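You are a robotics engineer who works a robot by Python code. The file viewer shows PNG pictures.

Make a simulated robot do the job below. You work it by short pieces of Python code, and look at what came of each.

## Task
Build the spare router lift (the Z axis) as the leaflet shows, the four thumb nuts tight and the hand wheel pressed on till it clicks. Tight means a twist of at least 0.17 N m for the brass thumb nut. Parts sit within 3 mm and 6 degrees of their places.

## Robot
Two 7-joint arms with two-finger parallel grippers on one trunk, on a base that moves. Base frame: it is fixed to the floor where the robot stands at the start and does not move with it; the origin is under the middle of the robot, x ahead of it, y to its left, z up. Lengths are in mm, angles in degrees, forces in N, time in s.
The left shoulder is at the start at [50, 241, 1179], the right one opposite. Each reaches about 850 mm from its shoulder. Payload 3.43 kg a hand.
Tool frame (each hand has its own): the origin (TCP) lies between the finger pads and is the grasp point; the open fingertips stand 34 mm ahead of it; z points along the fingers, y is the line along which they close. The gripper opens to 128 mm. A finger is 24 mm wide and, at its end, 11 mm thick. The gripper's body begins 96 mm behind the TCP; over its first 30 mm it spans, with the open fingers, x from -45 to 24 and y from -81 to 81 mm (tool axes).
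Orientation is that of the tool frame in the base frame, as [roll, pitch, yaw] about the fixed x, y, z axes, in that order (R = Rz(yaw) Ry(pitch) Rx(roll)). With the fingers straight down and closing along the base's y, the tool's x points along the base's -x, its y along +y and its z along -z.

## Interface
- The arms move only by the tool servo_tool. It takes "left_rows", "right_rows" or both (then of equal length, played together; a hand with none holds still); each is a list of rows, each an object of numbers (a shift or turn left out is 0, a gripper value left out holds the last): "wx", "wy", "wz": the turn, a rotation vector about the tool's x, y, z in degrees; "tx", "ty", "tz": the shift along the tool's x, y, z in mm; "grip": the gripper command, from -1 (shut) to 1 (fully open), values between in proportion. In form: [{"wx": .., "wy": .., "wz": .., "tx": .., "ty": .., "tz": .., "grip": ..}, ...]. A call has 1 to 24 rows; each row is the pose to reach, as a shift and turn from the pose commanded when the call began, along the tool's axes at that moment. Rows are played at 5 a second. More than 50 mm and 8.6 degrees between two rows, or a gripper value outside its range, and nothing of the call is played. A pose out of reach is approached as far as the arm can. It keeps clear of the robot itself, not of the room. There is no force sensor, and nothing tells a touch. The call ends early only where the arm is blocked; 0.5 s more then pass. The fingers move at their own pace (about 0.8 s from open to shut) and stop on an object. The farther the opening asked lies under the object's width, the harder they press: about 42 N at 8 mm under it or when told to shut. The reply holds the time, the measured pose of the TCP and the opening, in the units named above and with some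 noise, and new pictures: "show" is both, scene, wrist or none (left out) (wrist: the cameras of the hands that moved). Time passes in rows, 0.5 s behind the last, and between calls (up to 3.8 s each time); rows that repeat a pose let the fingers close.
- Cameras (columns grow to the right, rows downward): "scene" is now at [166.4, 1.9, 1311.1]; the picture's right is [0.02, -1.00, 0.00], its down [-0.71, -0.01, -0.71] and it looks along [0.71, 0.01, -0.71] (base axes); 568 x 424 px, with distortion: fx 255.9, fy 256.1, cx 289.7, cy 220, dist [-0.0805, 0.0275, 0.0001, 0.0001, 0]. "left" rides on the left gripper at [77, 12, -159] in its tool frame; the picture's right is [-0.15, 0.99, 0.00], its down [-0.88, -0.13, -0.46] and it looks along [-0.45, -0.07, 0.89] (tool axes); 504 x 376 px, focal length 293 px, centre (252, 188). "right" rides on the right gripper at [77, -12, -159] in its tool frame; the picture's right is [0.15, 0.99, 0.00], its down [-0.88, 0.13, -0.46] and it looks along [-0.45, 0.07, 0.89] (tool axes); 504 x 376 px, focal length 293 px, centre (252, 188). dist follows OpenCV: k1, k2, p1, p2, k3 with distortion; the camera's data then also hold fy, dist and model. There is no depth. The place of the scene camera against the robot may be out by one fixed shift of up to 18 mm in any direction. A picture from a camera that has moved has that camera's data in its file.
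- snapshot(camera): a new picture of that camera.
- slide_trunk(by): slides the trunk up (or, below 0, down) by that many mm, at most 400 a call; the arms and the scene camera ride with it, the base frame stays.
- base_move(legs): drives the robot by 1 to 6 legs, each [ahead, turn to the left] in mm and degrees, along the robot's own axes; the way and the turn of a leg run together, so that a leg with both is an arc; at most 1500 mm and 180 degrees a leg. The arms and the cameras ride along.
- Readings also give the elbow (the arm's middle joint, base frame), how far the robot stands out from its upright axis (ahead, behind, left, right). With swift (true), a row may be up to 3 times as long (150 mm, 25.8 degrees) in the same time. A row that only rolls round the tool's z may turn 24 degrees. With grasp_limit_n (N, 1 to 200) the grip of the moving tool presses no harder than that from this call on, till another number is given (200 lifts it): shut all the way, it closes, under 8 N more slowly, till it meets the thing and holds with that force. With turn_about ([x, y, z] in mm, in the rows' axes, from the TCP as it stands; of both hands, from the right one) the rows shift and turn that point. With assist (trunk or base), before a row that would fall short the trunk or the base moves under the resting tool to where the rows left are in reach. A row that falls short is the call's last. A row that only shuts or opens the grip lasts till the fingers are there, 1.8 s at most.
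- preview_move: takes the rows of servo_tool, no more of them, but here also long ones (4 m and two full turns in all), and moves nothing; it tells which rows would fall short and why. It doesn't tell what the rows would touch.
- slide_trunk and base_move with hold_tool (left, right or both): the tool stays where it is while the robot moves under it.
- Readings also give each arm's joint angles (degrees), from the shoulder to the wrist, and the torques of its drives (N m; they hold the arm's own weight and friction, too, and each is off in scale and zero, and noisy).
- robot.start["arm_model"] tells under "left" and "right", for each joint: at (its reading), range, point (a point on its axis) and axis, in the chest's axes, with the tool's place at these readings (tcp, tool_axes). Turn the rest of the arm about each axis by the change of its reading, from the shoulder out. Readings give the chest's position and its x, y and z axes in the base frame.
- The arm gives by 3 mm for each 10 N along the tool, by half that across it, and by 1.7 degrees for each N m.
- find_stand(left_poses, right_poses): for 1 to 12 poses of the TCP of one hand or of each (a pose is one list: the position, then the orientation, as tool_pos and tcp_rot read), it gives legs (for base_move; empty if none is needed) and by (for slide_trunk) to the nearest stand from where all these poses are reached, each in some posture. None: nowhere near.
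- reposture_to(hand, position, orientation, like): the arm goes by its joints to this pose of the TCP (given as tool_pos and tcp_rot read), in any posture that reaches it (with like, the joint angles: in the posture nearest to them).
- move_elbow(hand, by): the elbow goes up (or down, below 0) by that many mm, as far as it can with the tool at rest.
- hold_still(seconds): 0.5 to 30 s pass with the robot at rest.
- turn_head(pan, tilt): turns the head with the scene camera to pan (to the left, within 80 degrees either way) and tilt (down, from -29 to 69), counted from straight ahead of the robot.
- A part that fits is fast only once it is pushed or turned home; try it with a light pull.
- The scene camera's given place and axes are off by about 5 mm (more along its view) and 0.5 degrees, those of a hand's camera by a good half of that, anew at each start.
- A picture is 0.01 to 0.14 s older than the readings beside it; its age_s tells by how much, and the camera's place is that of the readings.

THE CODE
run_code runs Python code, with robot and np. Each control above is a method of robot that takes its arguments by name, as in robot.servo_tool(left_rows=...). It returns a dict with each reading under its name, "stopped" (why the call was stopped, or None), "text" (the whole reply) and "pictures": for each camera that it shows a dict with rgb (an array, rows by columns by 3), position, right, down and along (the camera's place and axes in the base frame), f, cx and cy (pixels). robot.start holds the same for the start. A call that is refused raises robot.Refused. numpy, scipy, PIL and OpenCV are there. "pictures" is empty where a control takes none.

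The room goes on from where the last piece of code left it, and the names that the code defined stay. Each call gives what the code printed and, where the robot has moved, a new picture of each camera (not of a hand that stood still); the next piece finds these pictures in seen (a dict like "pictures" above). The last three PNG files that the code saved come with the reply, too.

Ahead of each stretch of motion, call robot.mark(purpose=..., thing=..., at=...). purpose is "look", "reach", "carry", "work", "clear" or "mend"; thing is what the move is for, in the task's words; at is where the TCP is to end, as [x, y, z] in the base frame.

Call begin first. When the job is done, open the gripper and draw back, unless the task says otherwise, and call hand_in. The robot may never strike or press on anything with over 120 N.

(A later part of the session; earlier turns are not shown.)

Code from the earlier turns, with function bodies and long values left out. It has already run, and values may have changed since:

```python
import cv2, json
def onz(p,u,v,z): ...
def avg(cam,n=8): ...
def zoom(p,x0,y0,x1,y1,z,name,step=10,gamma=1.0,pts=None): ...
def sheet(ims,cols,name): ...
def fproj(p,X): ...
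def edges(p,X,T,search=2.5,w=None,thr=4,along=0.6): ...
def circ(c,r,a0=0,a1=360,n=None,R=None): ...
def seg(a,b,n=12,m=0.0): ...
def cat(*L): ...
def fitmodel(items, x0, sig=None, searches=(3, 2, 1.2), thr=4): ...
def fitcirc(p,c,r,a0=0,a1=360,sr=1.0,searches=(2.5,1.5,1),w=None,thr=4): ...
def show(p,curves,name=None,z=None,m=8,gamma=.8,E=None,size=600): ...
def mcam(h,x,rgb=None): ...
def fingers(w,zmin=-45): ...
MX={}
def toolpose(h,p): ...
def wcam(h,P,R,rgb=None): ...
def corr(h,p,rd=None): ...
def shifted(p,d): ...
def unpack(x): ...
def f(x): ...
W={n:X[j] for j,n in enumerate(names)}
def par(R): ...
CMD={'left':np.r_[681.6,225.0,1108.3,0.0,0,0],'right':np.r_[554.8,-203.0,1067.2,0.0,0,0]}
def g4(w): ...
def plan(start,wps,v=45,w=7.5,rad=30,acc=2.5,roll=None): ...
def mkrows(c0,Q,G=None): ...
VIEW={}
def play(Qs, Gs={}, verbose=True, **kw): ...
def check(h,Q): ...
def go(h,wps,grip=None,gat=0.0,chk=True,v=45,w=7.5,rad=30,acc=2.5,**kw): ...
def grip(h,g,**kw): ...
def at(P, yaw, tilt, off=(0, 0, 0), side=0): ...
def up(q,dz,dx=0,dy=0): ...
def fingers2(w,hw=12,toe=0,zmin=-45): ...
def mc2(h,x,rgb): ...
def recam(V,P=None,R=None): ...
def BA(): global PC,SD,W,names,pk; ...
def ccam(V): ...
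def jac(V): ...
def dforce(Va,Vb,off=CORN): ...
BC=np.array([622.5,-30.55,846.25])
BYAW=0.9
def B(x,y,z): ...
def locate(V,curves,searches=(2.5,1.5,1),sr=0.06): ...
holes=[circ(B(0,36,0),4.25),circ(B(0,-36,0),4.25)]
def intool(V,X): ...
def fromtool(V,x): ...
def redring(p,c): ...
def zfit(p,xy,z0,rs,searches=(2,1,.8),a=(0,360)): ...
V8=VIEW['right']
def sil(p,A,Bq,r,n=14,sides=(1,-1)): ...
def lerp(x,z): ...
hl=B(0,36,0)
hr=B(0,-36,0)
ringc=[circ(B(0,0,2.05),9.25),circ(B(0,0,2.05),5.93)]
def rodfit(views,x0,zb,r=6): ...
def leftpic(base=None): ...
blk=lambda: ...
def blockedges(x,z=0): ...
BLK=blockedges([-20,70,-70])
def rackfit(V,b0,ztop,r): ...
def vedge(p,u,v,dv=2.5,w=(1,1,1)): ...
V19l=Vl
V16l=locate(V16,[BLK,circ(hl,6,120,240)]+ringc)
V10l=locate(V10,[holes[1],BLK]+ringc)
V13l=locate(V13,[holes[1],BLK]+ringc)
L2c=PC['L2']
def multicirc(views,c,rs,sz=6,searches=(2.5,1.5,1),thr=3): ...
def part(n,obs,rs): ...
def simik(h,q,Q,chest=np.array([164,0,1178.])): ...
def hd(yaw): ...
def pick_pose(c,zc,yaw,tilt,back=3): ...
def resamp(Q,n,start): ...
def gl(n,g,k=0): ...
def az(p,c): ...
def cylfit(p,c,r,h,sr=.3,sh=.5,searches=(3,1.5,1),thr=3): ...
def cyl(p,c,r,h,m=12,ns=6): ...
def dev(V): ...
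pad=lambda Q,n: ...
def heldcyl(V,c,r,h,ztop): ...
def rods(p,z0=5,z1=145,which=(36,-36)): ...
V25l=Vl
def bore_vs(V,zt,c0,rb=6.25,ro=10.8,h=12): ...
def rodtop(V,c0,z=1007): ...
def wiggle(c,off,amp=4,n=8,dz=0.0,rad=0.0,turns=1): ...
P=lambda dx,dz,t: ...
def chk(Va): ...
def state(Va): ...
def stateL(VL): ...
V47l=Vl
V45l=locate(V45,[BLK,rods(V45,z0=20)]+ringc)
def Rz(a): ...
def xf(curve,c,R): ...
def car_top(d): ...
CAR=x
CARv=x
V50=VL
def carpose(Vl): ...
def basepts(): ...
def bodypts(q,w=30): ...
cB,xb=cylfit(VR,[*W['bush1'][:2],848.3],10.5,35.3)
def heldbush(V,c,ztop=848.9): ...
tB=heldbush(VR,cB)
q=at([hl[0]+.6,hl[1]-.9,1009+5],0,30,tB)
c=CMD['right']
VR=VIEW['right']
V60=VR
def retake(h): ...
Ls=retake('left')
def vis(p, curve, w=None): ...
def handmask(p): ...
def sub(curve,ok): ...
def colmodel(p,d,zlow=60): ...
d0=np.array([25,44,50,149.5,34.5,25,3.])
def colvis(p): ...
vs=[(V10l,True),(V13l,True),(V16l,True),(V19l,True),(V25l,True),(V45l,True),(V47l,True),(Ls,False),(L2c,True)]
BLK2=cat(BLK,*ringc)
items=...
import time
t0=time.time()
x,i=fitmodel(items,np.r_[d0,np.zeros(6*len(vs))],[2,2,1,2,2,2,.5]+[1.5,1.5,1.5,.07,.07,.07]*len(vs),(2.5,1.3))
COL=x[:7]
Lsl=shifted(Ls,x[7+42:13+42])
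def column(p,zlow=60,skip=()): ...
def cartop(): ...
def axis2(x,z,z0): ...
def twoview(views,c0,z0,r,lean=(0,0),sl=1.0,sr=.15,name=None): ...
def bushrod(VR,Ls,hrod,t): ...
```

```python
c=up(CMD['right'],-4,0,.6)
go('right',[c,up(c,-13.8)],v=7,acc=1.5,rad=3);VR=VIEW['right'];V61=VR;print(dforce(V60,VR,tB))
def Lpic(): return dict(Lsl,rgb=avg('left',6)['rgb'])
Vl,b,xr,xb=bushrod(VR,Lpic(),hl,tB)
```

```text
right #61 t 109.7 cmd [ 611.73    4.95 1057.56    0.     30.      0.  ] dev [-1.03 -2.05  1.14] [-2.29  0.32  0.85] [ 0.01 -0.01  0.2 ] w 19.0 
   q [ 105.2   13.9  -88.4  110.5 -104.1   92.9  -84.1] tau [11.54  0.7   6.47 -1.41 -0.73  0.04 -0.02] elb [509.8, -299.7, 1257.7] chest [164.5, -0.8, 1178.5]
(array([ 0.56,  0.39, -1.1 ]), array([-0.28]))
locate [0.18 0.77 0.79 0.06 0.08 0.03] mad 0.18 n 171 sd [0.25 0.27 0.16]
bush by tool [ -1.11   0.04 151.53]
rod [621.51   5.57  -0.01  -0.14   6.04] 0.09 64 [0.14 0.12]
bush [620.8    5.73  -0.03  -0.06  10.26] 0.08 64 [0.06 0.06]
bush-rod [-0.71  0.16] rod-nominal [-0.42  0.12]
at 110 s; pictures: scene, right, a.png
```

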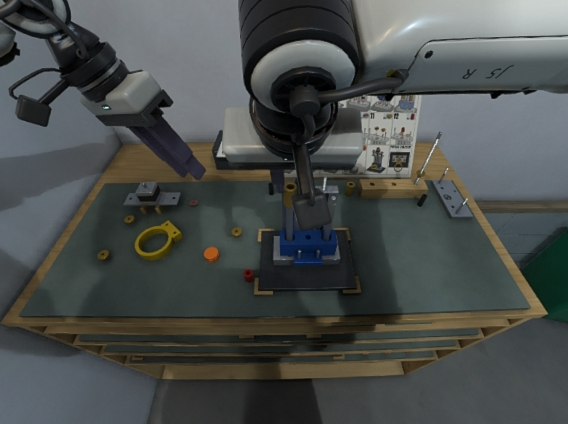

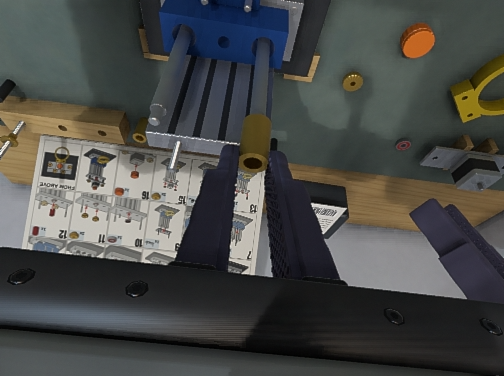

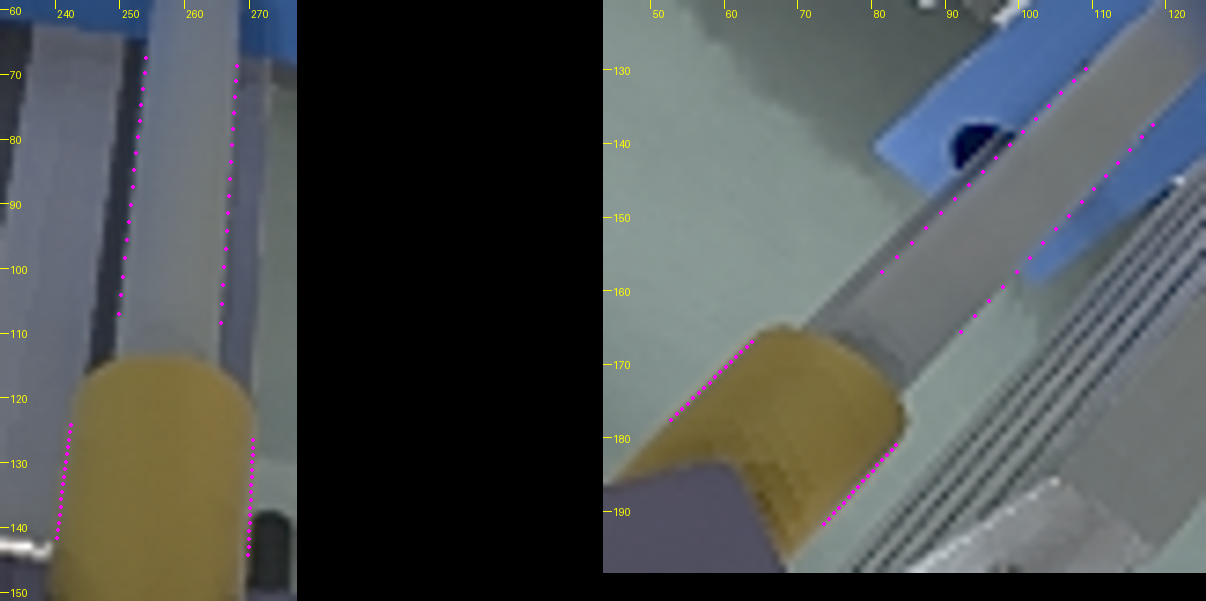

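```python
c=up(CMD['right'],0,.65,-.1)
play({'right':np.array([up(c,-.3),up(c,-1.2),up(c,-2.8),up(c,-5)])});VR=VIEW['right'];print(dforce(V61,VR,tB))
Vl,b,xr,xb=bushrod(VR,Lpic(),hl,tB)
```

```text
right #62 t 110.8 cmd [ 612.38    4.85 1052.56    0.     30.      0.  ] dev [-1.18 -1.35  1.24] [-2.1   0.14  1.48] [-0.03  0.    0.19] w 19.0 
   q [ 104.7   13.9  -88.9  110.7 -104.8   92.5  -83.9] tau [11.59  0.32  6.7  -1.16 -0.81 -0.02  0.01] elb [509.1, -294.6, 1255.8] chest [164.5, -0.8, 1178.5]
(array([ 0.07, -0.28, -0.49]), array([-0.46]))
locate [-0.16  0.55  0.16  0.03  0.08  0.04] mad 0.2 n 164 sd [0.25 0.27 0.16]
bush by tool [ -0.76  -0.07 146.27]
rod [621.54   5.7    0.1   -0.06   6.03] 0.08 64 [0.15 0.14]
bush [621.32   5.57   0.02   0.03  10.25] 0.1 64 [0.06 0.07]
bush-rod [-0.22 -0.12] rod-nominal [-0.39  0.25]
at 111 s; pictures: scene, right, a.png
```

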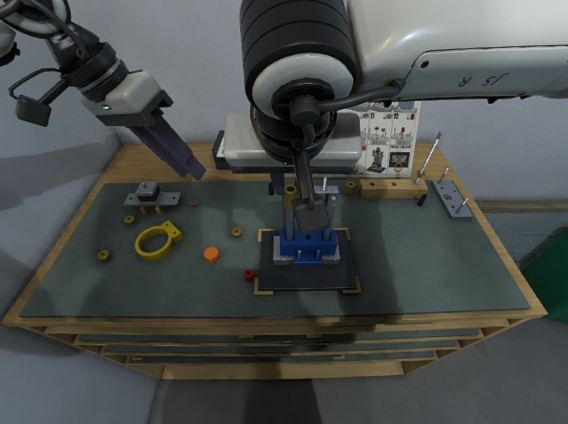

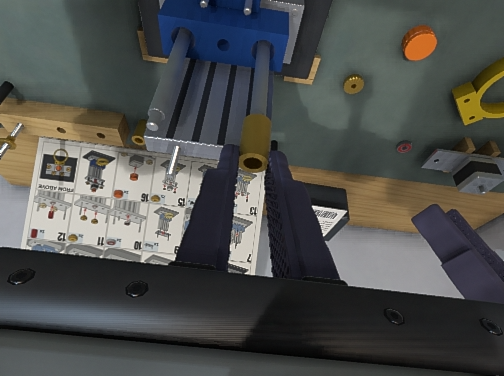

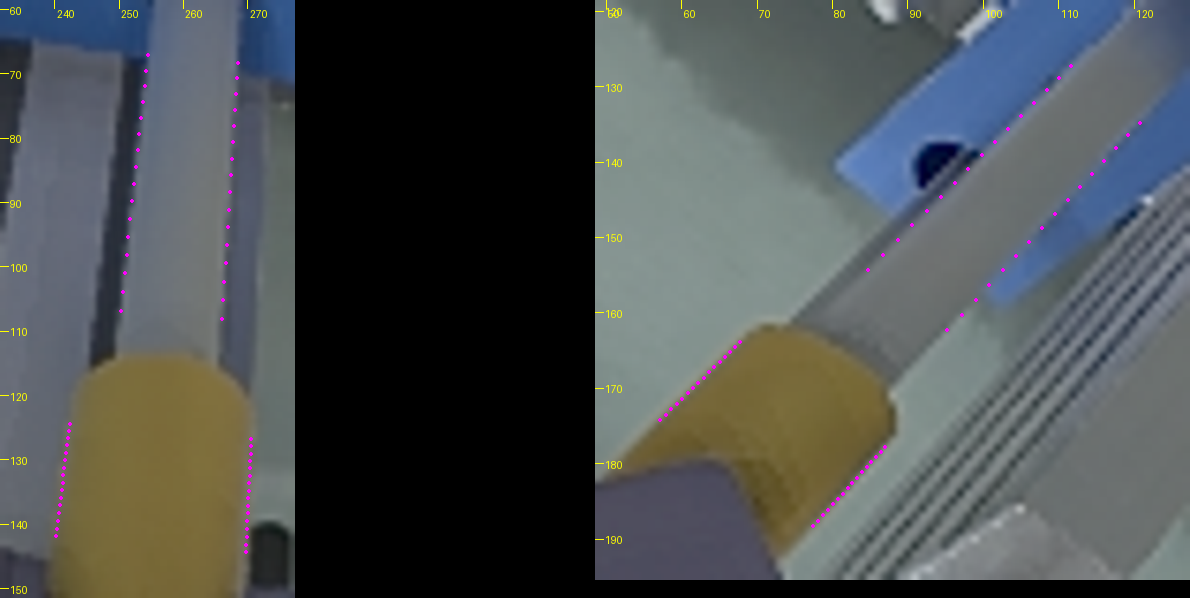

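```python
go('right',[up(CMD['right'],-92,.2,0)],v=24,acc=3);VR=VIEW['right'];V63=VR
def bushcar(VR,Ls,ysgn,t):
    ct=cartop();ok=vis(VR,ct);b0=fromtool(VR,t)
    uv=fproj(VR,ct[0]);ok&=~((np.abs(uv[:,0]-255)<19)&(uv[:,1]>108))
    ct=sub(ct,ok)
    Vl=locate(VR,[ct],sr=.1);b=fromtool(Vl,t);bore=B(0,36*ysgn,52);print('bush by tool - bore',b-bore)
    out=[show(Vl,[ct,circ(bore,10.6,n=20)],size=900,gamma=.6)]
    if ysgn>0:
        cs=xf(cat(seg([18,-50,0],[18,50,0],30),seg([-18,-20,0],[-18,54,0],20),seg([-16,-55.9,0],[16,-55.9,0],12)),B(0,0,52),Rz(BYAW+180))
        cs=cat(seg(B(-18,-50,52),B(-18,54,52),30),seg(B(18,-20,52),B(18,54,52),20),seg(B(-16,55.9,52),B(16,55.9,52),12))
        Ll=locate(Ls,[cs],sr=.01)
        xb,it2=twoview([(Vl,b[2]+2,b[2]+19,(1,-1)),(Ll,b[2]+2,b[2]+17,(1,-1))],b,b[2],10.3,sl=.5,name='bush');print('two views',xb[:2]-bore[:2])
        out.append(show(Ll,[cs,it2[1][1](xb)],size=600,gamma=.6))
    sheet(out,2,'a.png');return Vl,b-bore
Vl,d=bushcar(VR,Lpic(),1,tB)
```

```text
right #63 t 112.6 cmd [612.58   4.85 960.56   0.    30.     0.  ] dev [-1.18 -0.75 -0.46] [-1.67  1.43  0.  ] [0.02 0.09 0.11] w 19.0 
   q [  96.3   12.9  -98.3  112.4 -116.6   86.7  -78.2] tau [11.58 -0.24  6.58  0.51 -0.61 -0.14  0.05] elb [518.3, -290.7, 1209.5] chest [164.5, -0.8, 1178.5]
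locate [-0.22  0.61  0.25 -0.08  0.01  0.1 ] mad 0.14 n 83 sd [0.26 0.37 0.3 ]
bush by tool - bore [-0.16  0.74  0.93]
locate [-0.09 -1.66 -2.3   0.    0.    0.  ] mad 0.16 n 51 sd [0.11 0.81 0.83]
bush [621.24   6.36  -0.17  -0.51  10.36] 0.17 64 [0.08 0.06]
two views [-0.69  0.91]
at 113 s; pictures: scene, right, a.png
```

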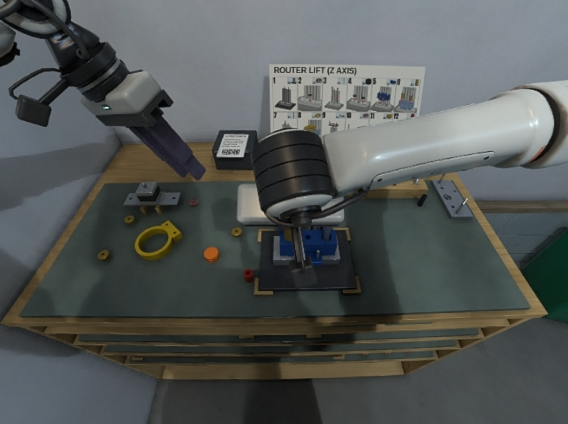

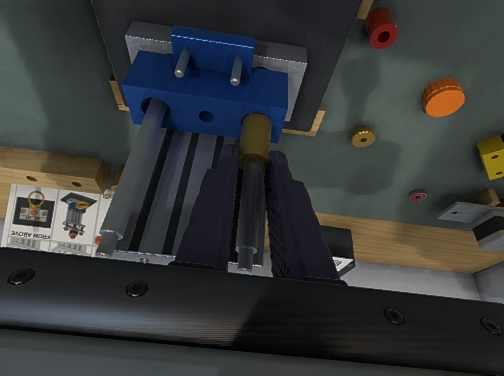

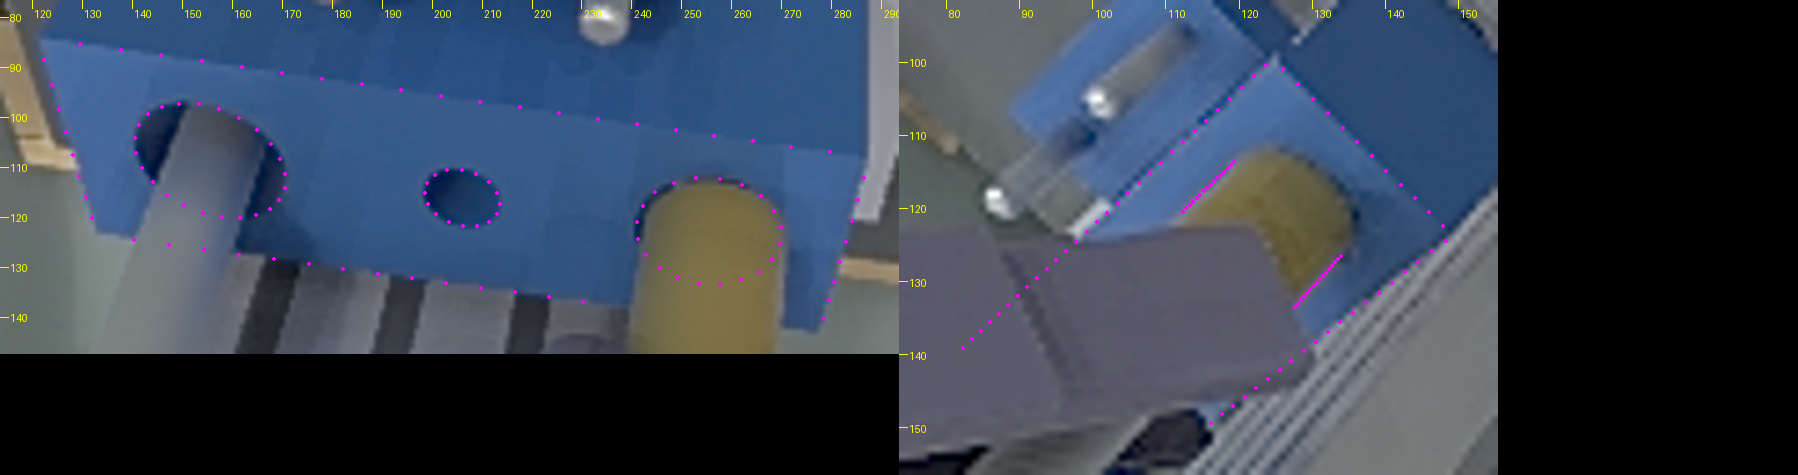

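```python
c=up(CMD['right'],0,.55,-.8)
play({'right':np.array([c,up(c,-.8),up(c,-2.4),up(c,-5)])});VR=VIEW['right'];print(dforce(V63,VR,tB))
Vl,d=bushcar(VR,Lpic(),1,tB)
```

```text
right #64 t 113.7 cmd [613.13   4.05 955.56   0.    30.     0.  ] dev [0.07 0.75 0.64] [-1.67  1.51 -1.01] [0.02 0.   0.2 ] w 19.0 
   q [  95.8   13.   -98.7  112.3 -117.2   86.2  -78.1] tau [12.05 -0.55  6.27 -0.54 -0.77  0.1   0.02] elb [519.9, -294.5, 1205.3] chest [164.5, -0.8, 1178.5]
(array([-1.17,  0.62,  0.52]), array([-0.97]))
locate [-0.57  0.17  0.28 -0.06 -0.    0.07] mad 0.17 n 78 sd [0.26 0.37 0.3 ]
bush by tool - bore [ 0.63  0.36 -3.96]
locate [-0.11 -1.03 -1.66  0.    0.    0.  ] mad 0.12 n 48 sd [0.11 0.82 0.84]
bush [622.12   5.85   0.25  -0.11  10.34] 0.19 64 [0.08 0.06]
two views [0.19 0.4 ]
at 114 s; pictures: scene, right, a.png
```

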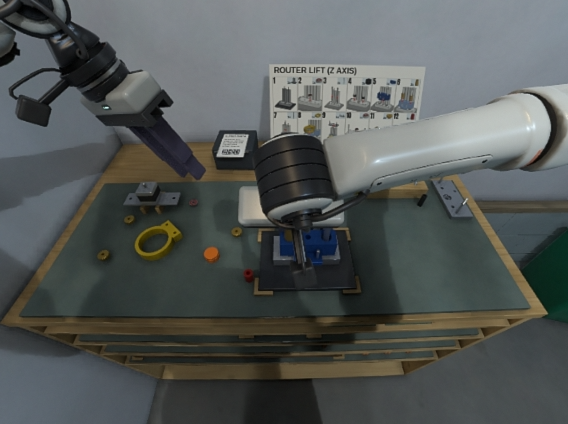

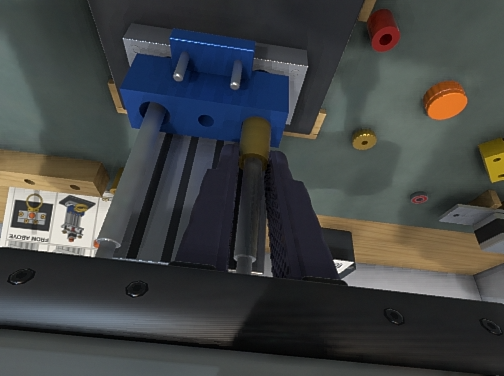

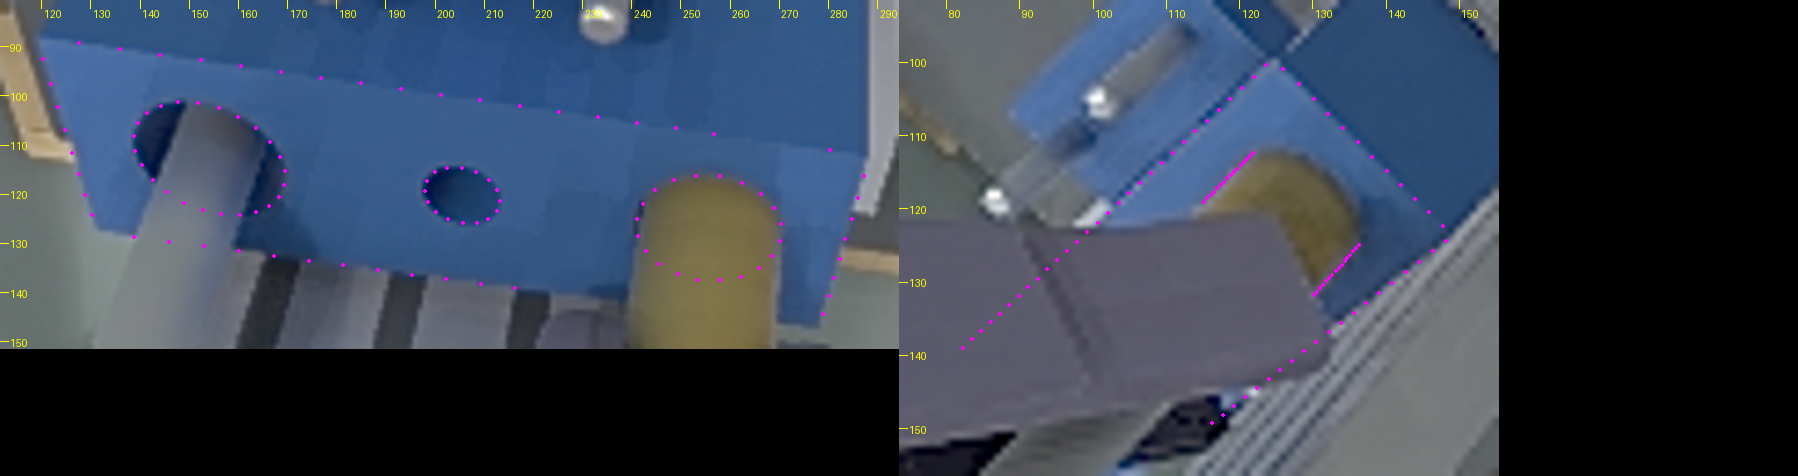

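```python
Q=plan(CMD['right'],[up(CMD['right'],-20.8,-.1,-.2)],v=9,acc=1.5)
play({'right':Q});VR=VIEW['right'];F=dforce(V63,VR,tB);print(F)
if F[1][0]<3:
    robot.mark(purpose='clear',thing='first bushing',at=list(CMD['right'][:3]))
    grip('right',g4(32));VR=VIEW['right']
zoom(VR,110,90,310,200,6,'a.png',gamma=.6)
```

```text
right #65 t 114.8 cmd [613.03   3.85 934.76   0.    30.     0.  ] dev [-0.73 -0.15  0.44] [-1.3   0.06  1.68] [-0.07  0.02  0.28] w 19.0 
   q [  93.9   12.8 -100.8  112.1 -119.9   84.9  -77.1] tau [12.14 -0.49  6.11  0.   -0.77  0.07 -0.01] elb [521.4, -288.4, 1196.5] chest [164.5, -0.8, 1178.5]
(array([-0.97,  0.56,  0.4 ]), array([-0.83]))
right #66 t 115.6 cmd [613.03   3.85 934.76   0.    30.     0.  ] dev [-0.63 -0.15  0.44] [-1.31  0.14  1.66] [-0.07  0.02  0.28] w 31.9 
   q [  93.9   12.8 -100.8  112.1 -119.9   84.9  -77.1] tau [12.03 -0.77  5.95  0.57 -0.65  0.1   0.  ] elb [521.4, -288.4, 1196.5] chest [164.4, -0.8, 1178.6]
at 116 s; pictures: scene, right, a.png
```

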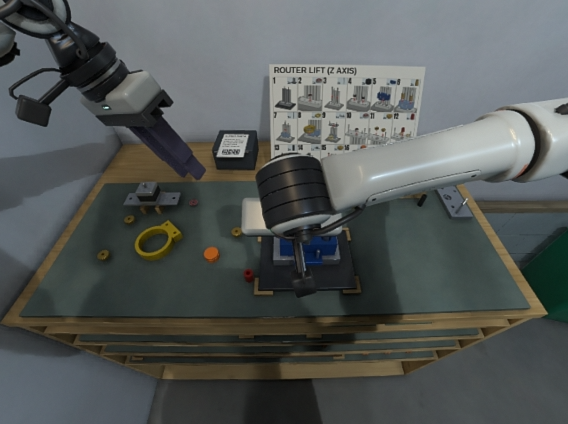

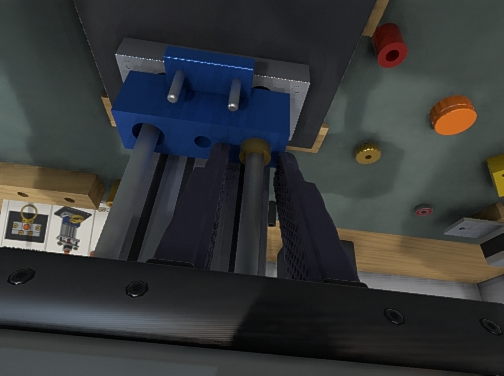

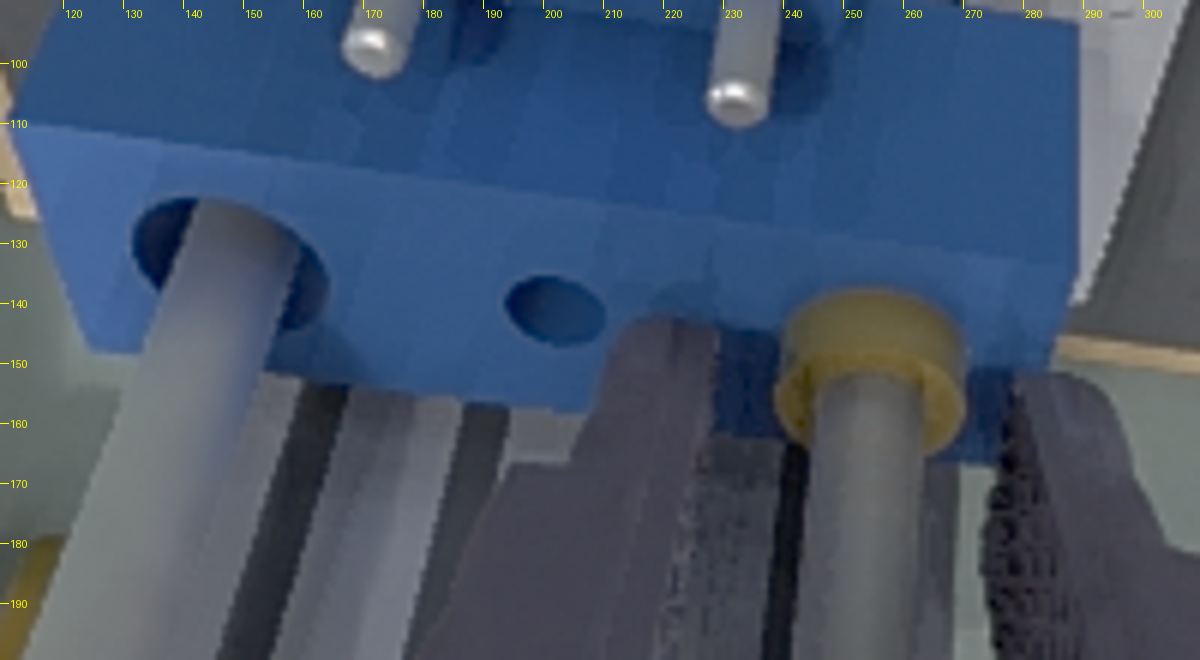

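```python
ct=cartop();ok=vis(VR,ct);ct=sub(ct,ok&(fproj(VR,ct[0])[:,0]<235));Vl=locate(VR,[ct],sr=.1)
print('proud',zfit(Vl,B(0,36,0),B(0,0,60)[2],[(10.4,None)],a=(110,250))[0]-B(0,0,52)[2])
Rc=Rz(CARv[3])
for s in(1,-1):
    c=CARv[:3]+Rc@[0,36*s,0];a=az(V50,c)
    print('bore depth',[np.round(CARv[2]-zfit(V50,c,CARv[2]-d,[(10.6,None)],a=(a+150,a+210),searches=(2,1))[0],1) for d in(26,28,30)])
sheet([zoom(np.rot90(V8['rgb'],2).copy(),55,95,165,175,8,None,0),zoom(V50,185,120,320,175,7,None,gamma=.4)],2,'a.png')
```

```text
locate [-0.41  0.67  0.22 -0.06  0.02  0.08] mad 0.18 n 56 sd [0.38 0.36 0.45]
proud 7.694960262354925
bore depth [np.float64(27.6), np.float64(27.6), np.float64(27.6)]
bore depth [np.float64(27.3), np.float64(27.4), np.float64(27.4)]
at 116 s; pictures: a.png
```

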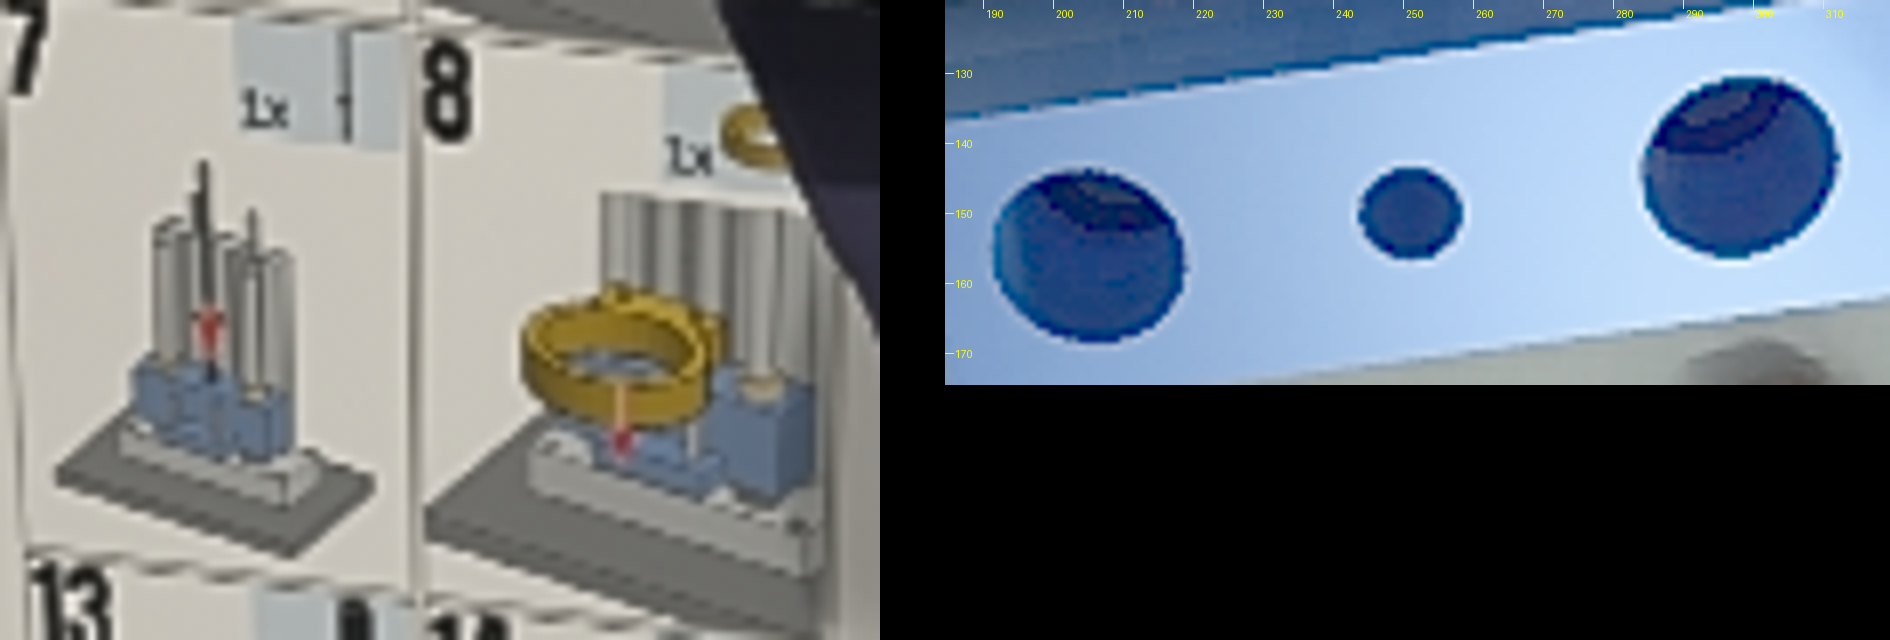

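```python
gB=pick_pose(W['bush2'],839.5,0,30)
robot.mark(purpose='reach',thing='second bushing',at=list(gB[:3]))
c=CMD['right']
go('right',[up(c,30,-45),[580,-190,1000,0,30,0],[760,-185,965,0,30,0],up(gB,24,-6)],grip=g4(27.5),gat=.4,rad=[20,60,50],acc=3)
VR=VIEW['right'];cB,xb=cylfit(VR,[*W['bush2'][:2],848.6],10.4,35.8)
show(VR,[cyl(VR,cB,10.4,35.8)],'a.png',m=40,size=800)
```

```text
right #67 t 118.8 cmd [ 816.71 -158.87  898.94    0.     30.      0.  ] dev [-0.41  1.57  0.06] [-0.44  2.42  0.86] [-0.16 -0.3   0.22] w 27.9 
   q [  88.    27.9 -101.1   78.  -115.1   60.3 -120.4] tau [15.18 -0.19  5.99  0.02 -0.61 -0.36  0.04] elb [495.1, -371.5, 1165.8] chest [164.2, -1.1, 1182.0]
cyl [ 830.52 -158.72   10.35   36.  ] 0.05 52
at 119 s; pictures: scene, right, a.png
```

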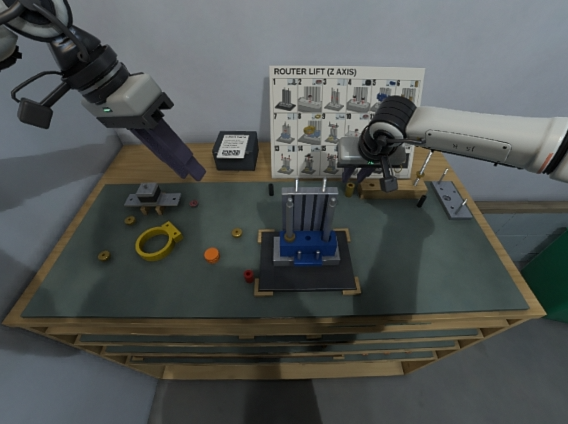

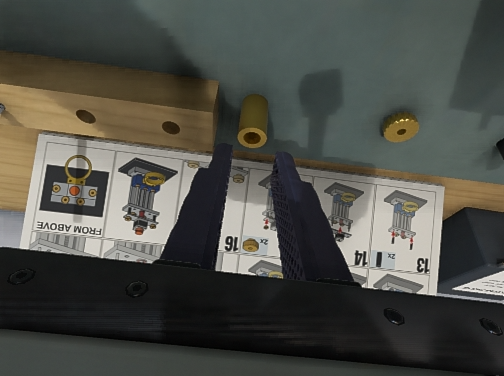

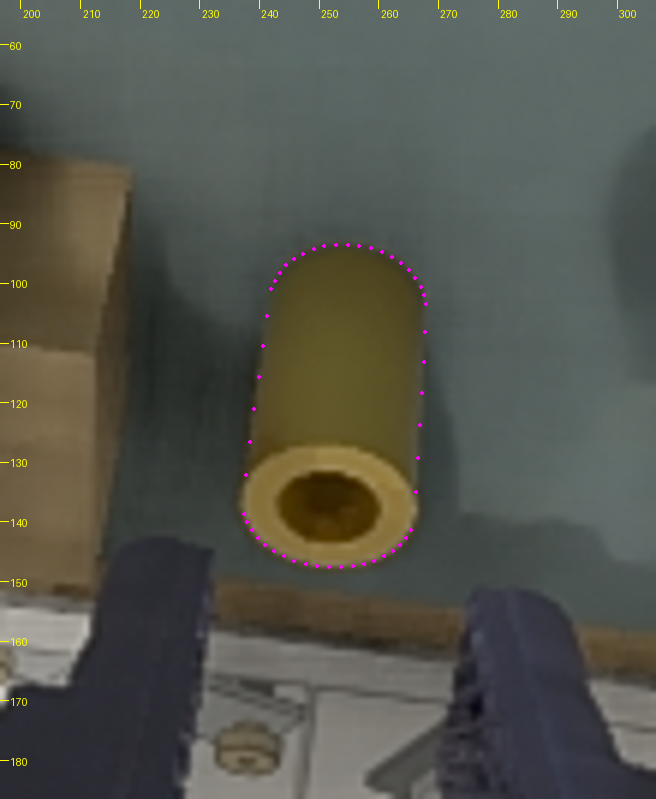

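```python
V67=VR
zoom(np.rot90(VR['rgb'],2).copy(),320,130,480,245,9,'b.png',0)
print('rack end',onz(VR,212.3,111.5,843.4))
gB=pick_pose(cB-dev(VR)*[1,1,0]+[.8,.5,0],839,0,30)
Q=plan(CMD['right'],[gB],v=14,acc=1.5);n=len(Q)
play({'right':pad(Q,n+2)},{'right':gl(n+2,-1,n+1)});VR=VIEW['right']
tB=heldbush(VR,cB)
```

```text
rack end [ 815.99 -187.98  843.4 ]
right #68 t 121.3 cmd [ 822.14 -160.22  874.44    0.     30.      0.  ] dev [-0.84  1.32  0.26] [-2.24  2.55  0.38] [-0.12 -0.15  0.13] w 19.9 
   q [  85.5   26.8 -101.9   75.3 -116.7   57.7 -120.3] tau [15.5  -0.85  6.52  0.62 -0.44 -0.39 -0.01] elb [498.6, -367.3, 1151.5] chest [164.1, -1.1, 1182.0]
held [ 830.68 -158.4    35.68] [21.89 -0.23 58.4 ] 0.1
at 121 s; pictures: scene, right, b.png
```

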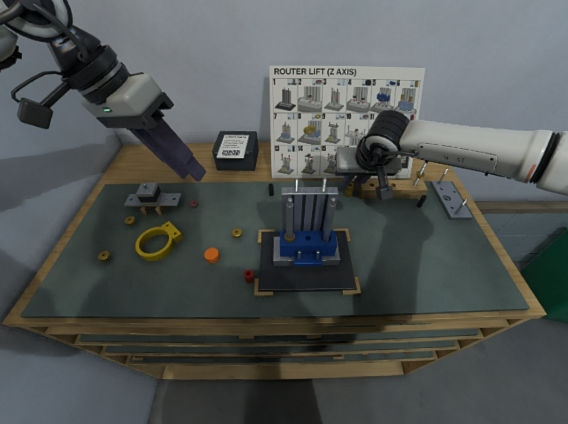

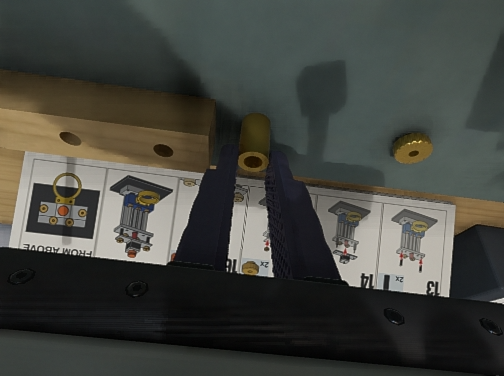

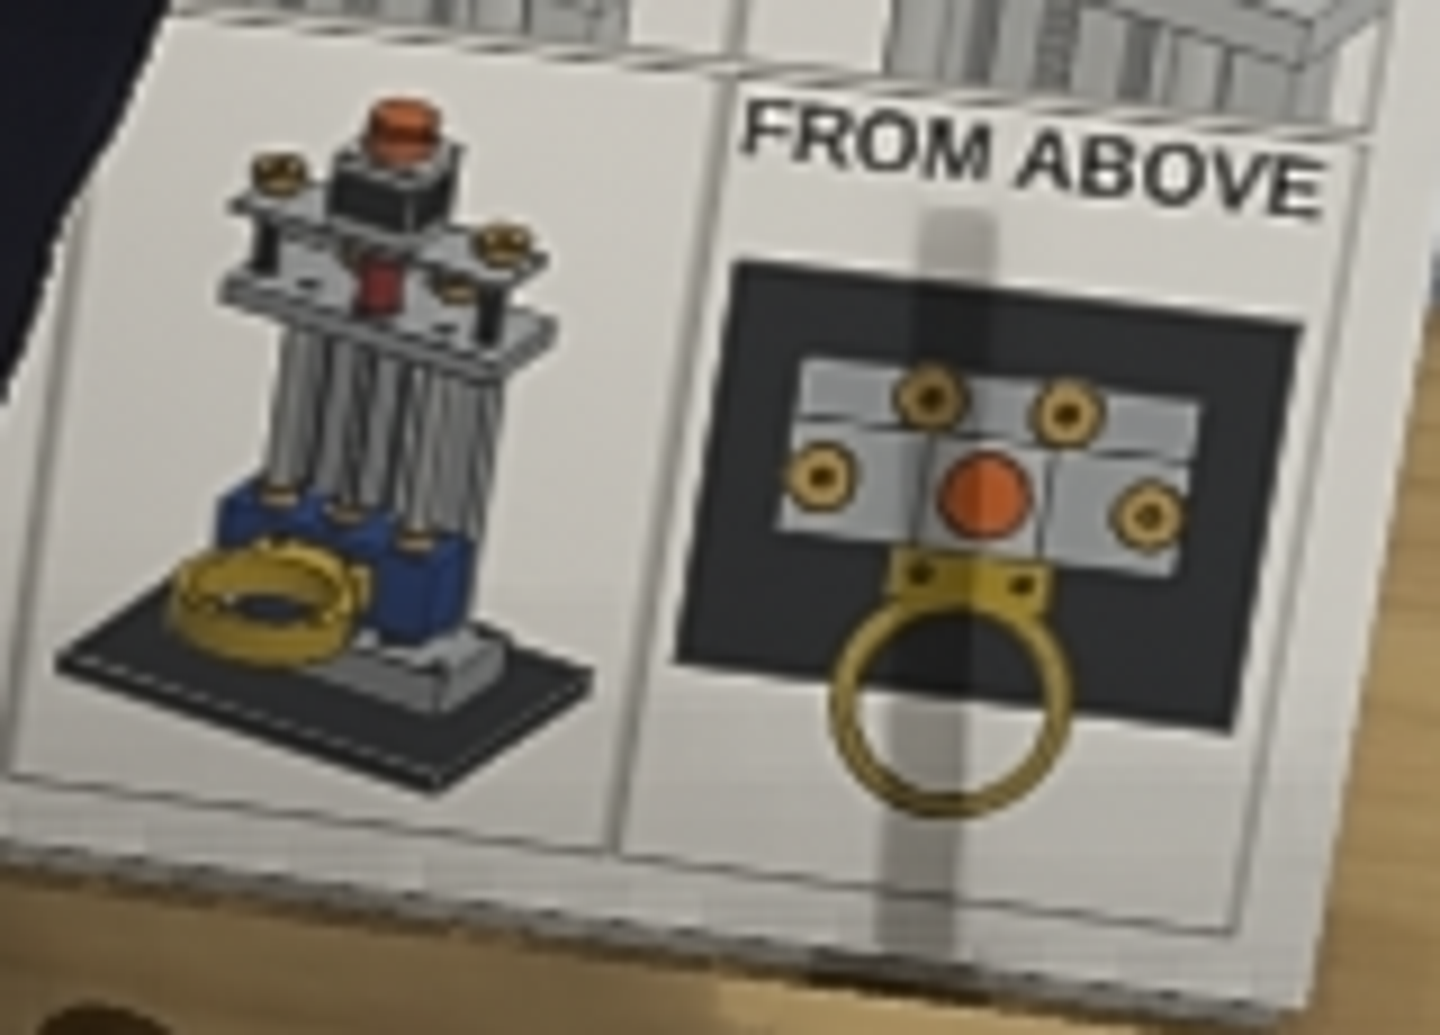

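```python
q=at([hr[0]+.8,hr[1]-.5,1009+3],0,30,tB)
robot.mark(purpose='carry',thing='second bushing onto the right rod',at=list(up(q,-180)[:3]))
c=CMD['right']
go('right',[up(c,80,-10,-5),[700,-175,1100,0,30,0],up(q,26,2,-25),up(q,13),q],rad=[35,70,20,8],acc=3)
VR=VIEW['right'];V69=VR;Ls=Lpic()
def bushrodR(VR,Ls,t):
    Vl=locate(VR,[column(VR),sub(cartop(),vis(VR,cartop()))]);b=fromtool(Vl,t);print('bush by tool',b-hr)
    zr=min(992,b[2]-18)
    sd=(1,) if sil(Ls,hr,hr+[0,0,9],6,2,(1,))[0][0,0]<hr[0] else (-1,)
    xr,it1=twoview([(Vl,zr-50,zr,(1,-1)),(Ls,zr-45,min(992,b[2]-12),sd)],hr,996,6,sr=.02,sl=.5,name='rod')
    xb,it2=twoview([(Vl,b[2]+2,b[2]+19,(1,-1)),(Ls,b[2]+2,b[2]+14,(1,-1))],b,b[2],10.27,sl=.5,sr=.05,name='bush')
    print('bush-rod',xb[:2]-xr[:2],'rod-nominal',xr[:2]-hr[:2])
    sheet([show(it1[k][0],[it1[k][1](xr),it2[k][1](xb)],size=600,gamma=.7) for k in (0,1)],2,'a.png');return Vl,b,xr,xb
Vl,b,xr,xb=bushrodR(VR,Ls,tB)
```

```text
right #69 t 124.4 cmd [ 613.62  -66.82 1073.52    0.     30.      0.  ] dev [-0.12 -0.18  0.38] [-1.14  0.44  1.11] [-0.23 -0.12  0.21] w 19.9 
   q [111.   27.4 -91.4 118.4 -99.4  88.8 -88.8] tau [10.93 -0.44  5.82 -1.45 -0.86 -0.16  0.01] elb [479.1, -365.7, 1278.0] chest [163.5, 0.0, 1178.1]
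locate [-0.38  0.78  0.35  0.02  0.07  0.03] mad 0.19 n 177 sd [0.29 0.26 0.16]
bush by tool [ -0.55   0.7  166.64]
rod [623.06 -66.29   0.03  -0.03   6.  ] 0.11 48 [0.12 0.1 ]
bush [623.25 -65.76   0.13  -0.24  10.35] 0.13 64 [0.07 0.07]
bush-rod [0.19 0.53] rod-nominal [-0.    0.26]
at 124 s; pictures: scene, right, a.png
```

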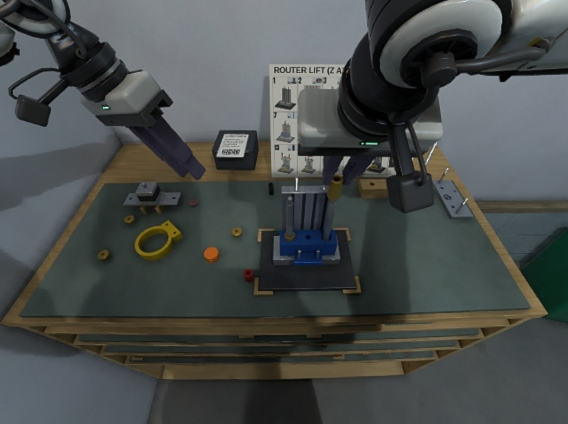

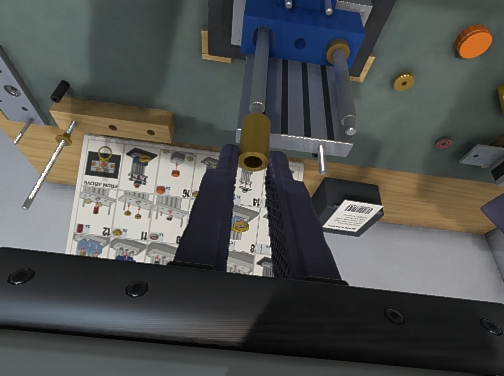

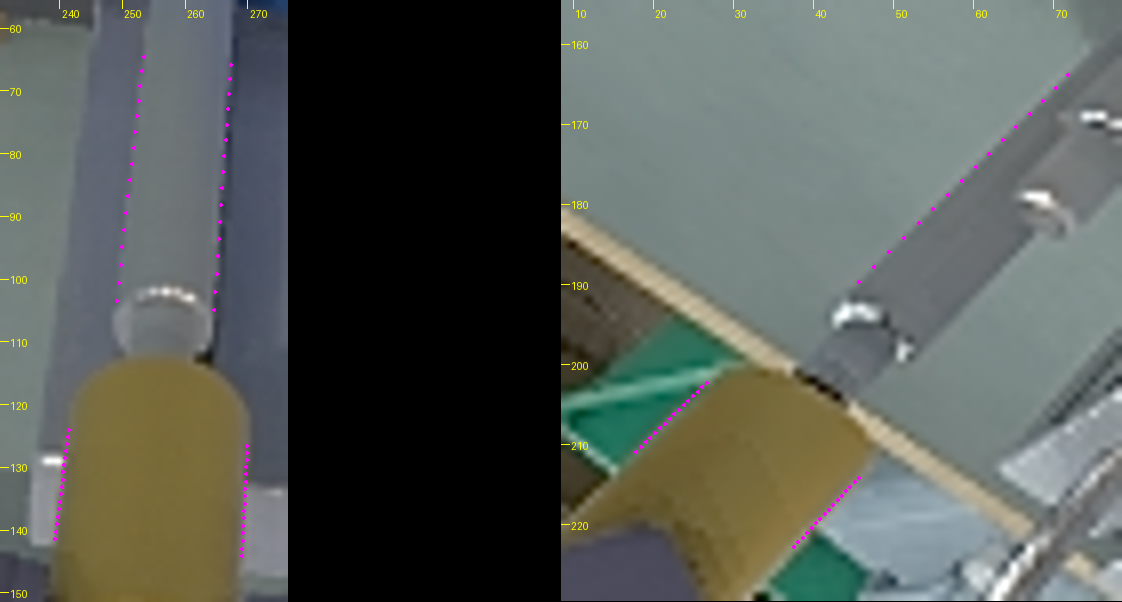

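```python
xr69=xr.copy()
c=up(CMD['right'],-3.5,-.1,-.5)
go('right',[c,up(c,-11.3)],v=7,acc=1.5,rad=3);VR=VIEW['right'];V70=VR;print(dforce(V69,VR,tB))
Vl,b,xr,xb=bushrodR(VR,Lpic(),tB)
```

```text
right #70 t 125.4 cmd [ 613.52  -67.32 1058.72    0.     30.      0.  ] dev [-1.02 -1.18 -0.42] [-1.55  0.36 -0.37] [-0.09 -0.27  0.13] w 19.9 
   q [ 109.6   27.7  -92.6  119.6 -101.5   87.9  -87.7] tau [11.19 -0.41  6.45 -1.39 -0.71  0.03 -0.03] elb [481.2, -368.8, 1270.3] chest [163.6, 0.0, 1178.1]
(array([ 1.51,  0.65, -2.08]), array([0.09]))
locate [ 0.1   0.48  0.82  0.09  0.1  -0.02] mad 0.19 n 163 sd [0.27 0.27 0.17]
bush by tool [ -1.04  -0.62 151.09]
rod [622.95 -66.26  -0.1   -0.04   6.  ] 0.09 48 [0.15 0.12]
bush [622.39 -66.93  -0.16  -0.07  10.26] 0.1 64 [0.07 0.06]
bush-rod [-0.56 -0.67] rod-nominal [-0.12  0.28]
at 125 s; pictures: scene, right, a.png
```

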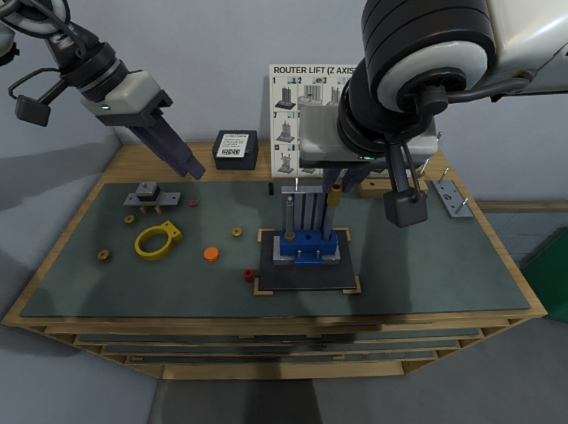

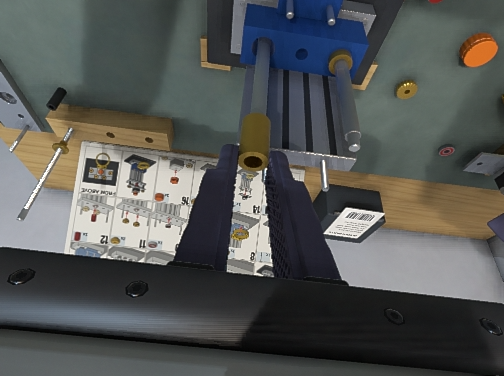

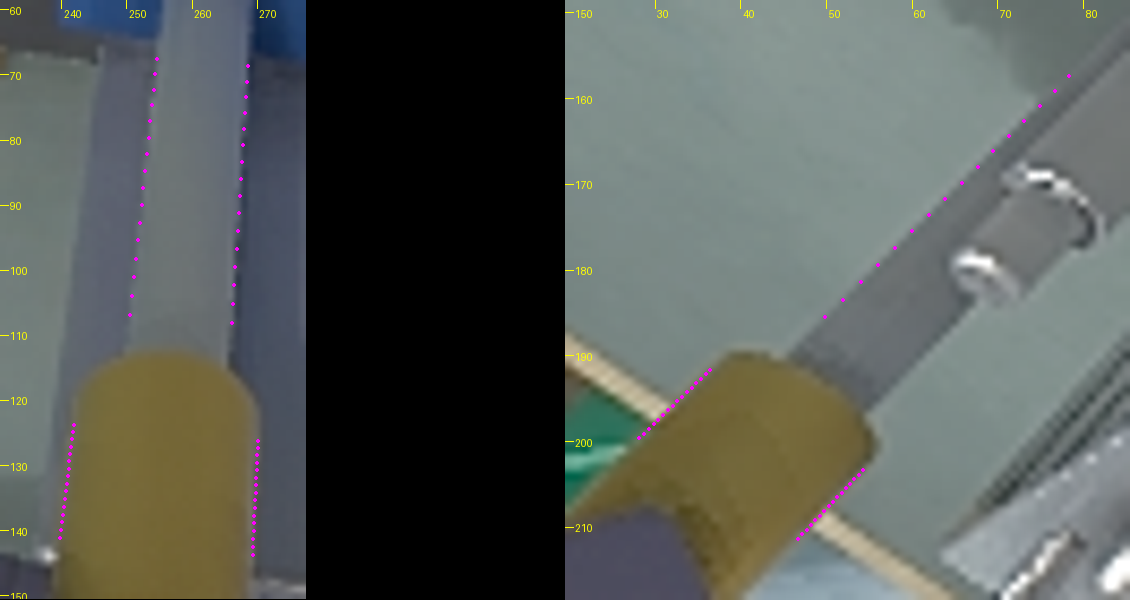

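```python
c=up(CMD['right'],0,.45,.6)
play({'right':np.array([up(c,-.1),up(c,-.8),up(c,-2.4),up(c,-4.8)])});VR=VIEW['right'];print(dforce(V70,VR,tB))
Vl,b,xr,xb=bushrodR(VR,Lpic(),tB)
```

```text
right #71 t 126.6 cmd [ 613.97  -66.72 1053.92    0.     30.      0.  ] dev [-0.57  0.72 -0.02] [-2.33  1.85 -0.65] [-0.16 -0.24  0.15] w 19.9 
   q [ 109.    27.3  -93.1  119.6 -102.3   87.7  -87.2] tau [11.48 -1.12  5.62 -2.04 -0.83  0.01  0.04] elb [483.6, -367.3, 1269.3] chest [163.5, 0.1, 1178.1]
(array([-1.41, -0.13,  1.81]), array([-0.13]))
locate [0.04 0.09 0.92 0.01 0.07 0.02] mad 0.19 n 160 sd [0.27 0.27 0.18]
bush by tool [ -0.72   1.19 146.51]
rod [623.02 -65.91  -0.22   0.17   6.  ] 0.1 48 [0.17 0.13]
bush [623.07 -65.1   -0.15   0.1   10.25] 0.07 64 [0.06 0.06]
bush-rod [0.04 0.81] rod-nominal [-0.04  0.64]
at 127 s; pictures: scene, right, a.png
```

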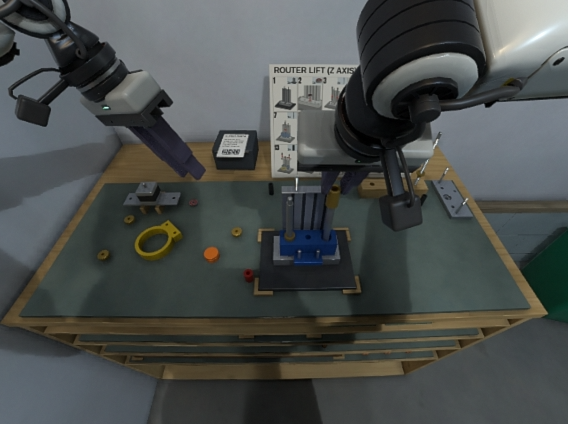

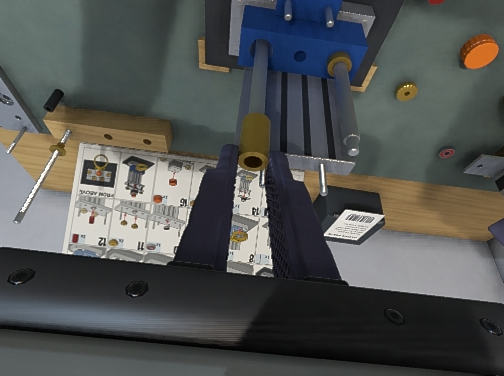

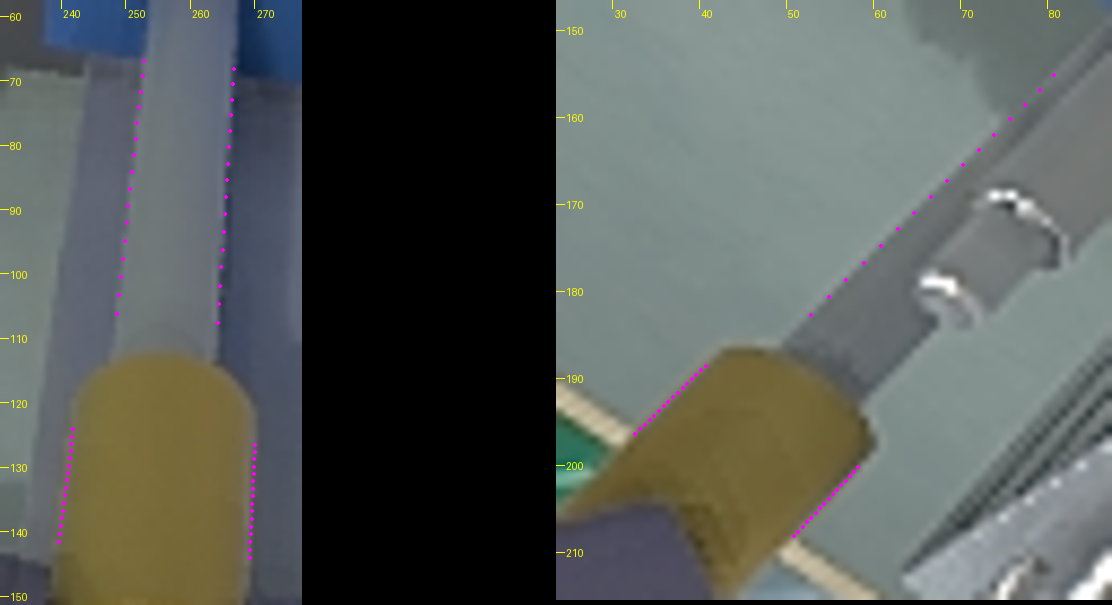

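```python
go('right',[up(CMD['right'],-91.5,.2,-.8)],v=24,acc=3);VR=VIEW['right'];V72=VR
def bushcarR(VR,t):
    ct=cartop();ok=vis(VR,ct);uv=fproj(VR,ct[0]);ok&=~((np.abs(uv[:,0]-255)<19)&(uv[:,1]>108));ok[24:48]=False if False else ok[24:48]
    ok&=np.linalg.norm(ct[0][:,:2]-hl[:2],axis=1)>12
    ct=cat(sub(ct,ok),circ(B(0,36,59.8),10.4,100,250,n=14))
    Vl=locate(VR,[ct],sr=.1);b=fromtool(Vl,t);bore=B(0,-36,52);print('bush by tool - bore',b-bore)
    show(Vl,[ct,circ(bore,10.6,n=20)],'a.png',size=1200,gamma=.6);return Vl,b-bore
Vl,d=bushcarR(VR,tB)
```

```text
right #72 t 128.5 cmd [614.17 -67.52 962.42   0.    30.     0.  ] dev [-1.67  0.62 -0.02] [-0.68  0.62 -0.84] [-0.15 -0.19  0.17] w 19.9 
   q [ 100.2   26.3 -102.5  121.7 -116.3   81.9  -80.7] tau [11.71 -0.52  5.85 -0.69 -0.62  0.   -0.08] elb [497.2, -363.2, 1225.4] chest [163.4, 0.9, 1178.6]
locate [-0.36  1.05  0.13 -0.02 -0.01  0.1 ] mad 0.17 n 77 sd [0.28 0.37 0.33]
bush by tool - bore [-0.39  0.81  2.33]
at 128 s; pictures: scene, right, a.png
```

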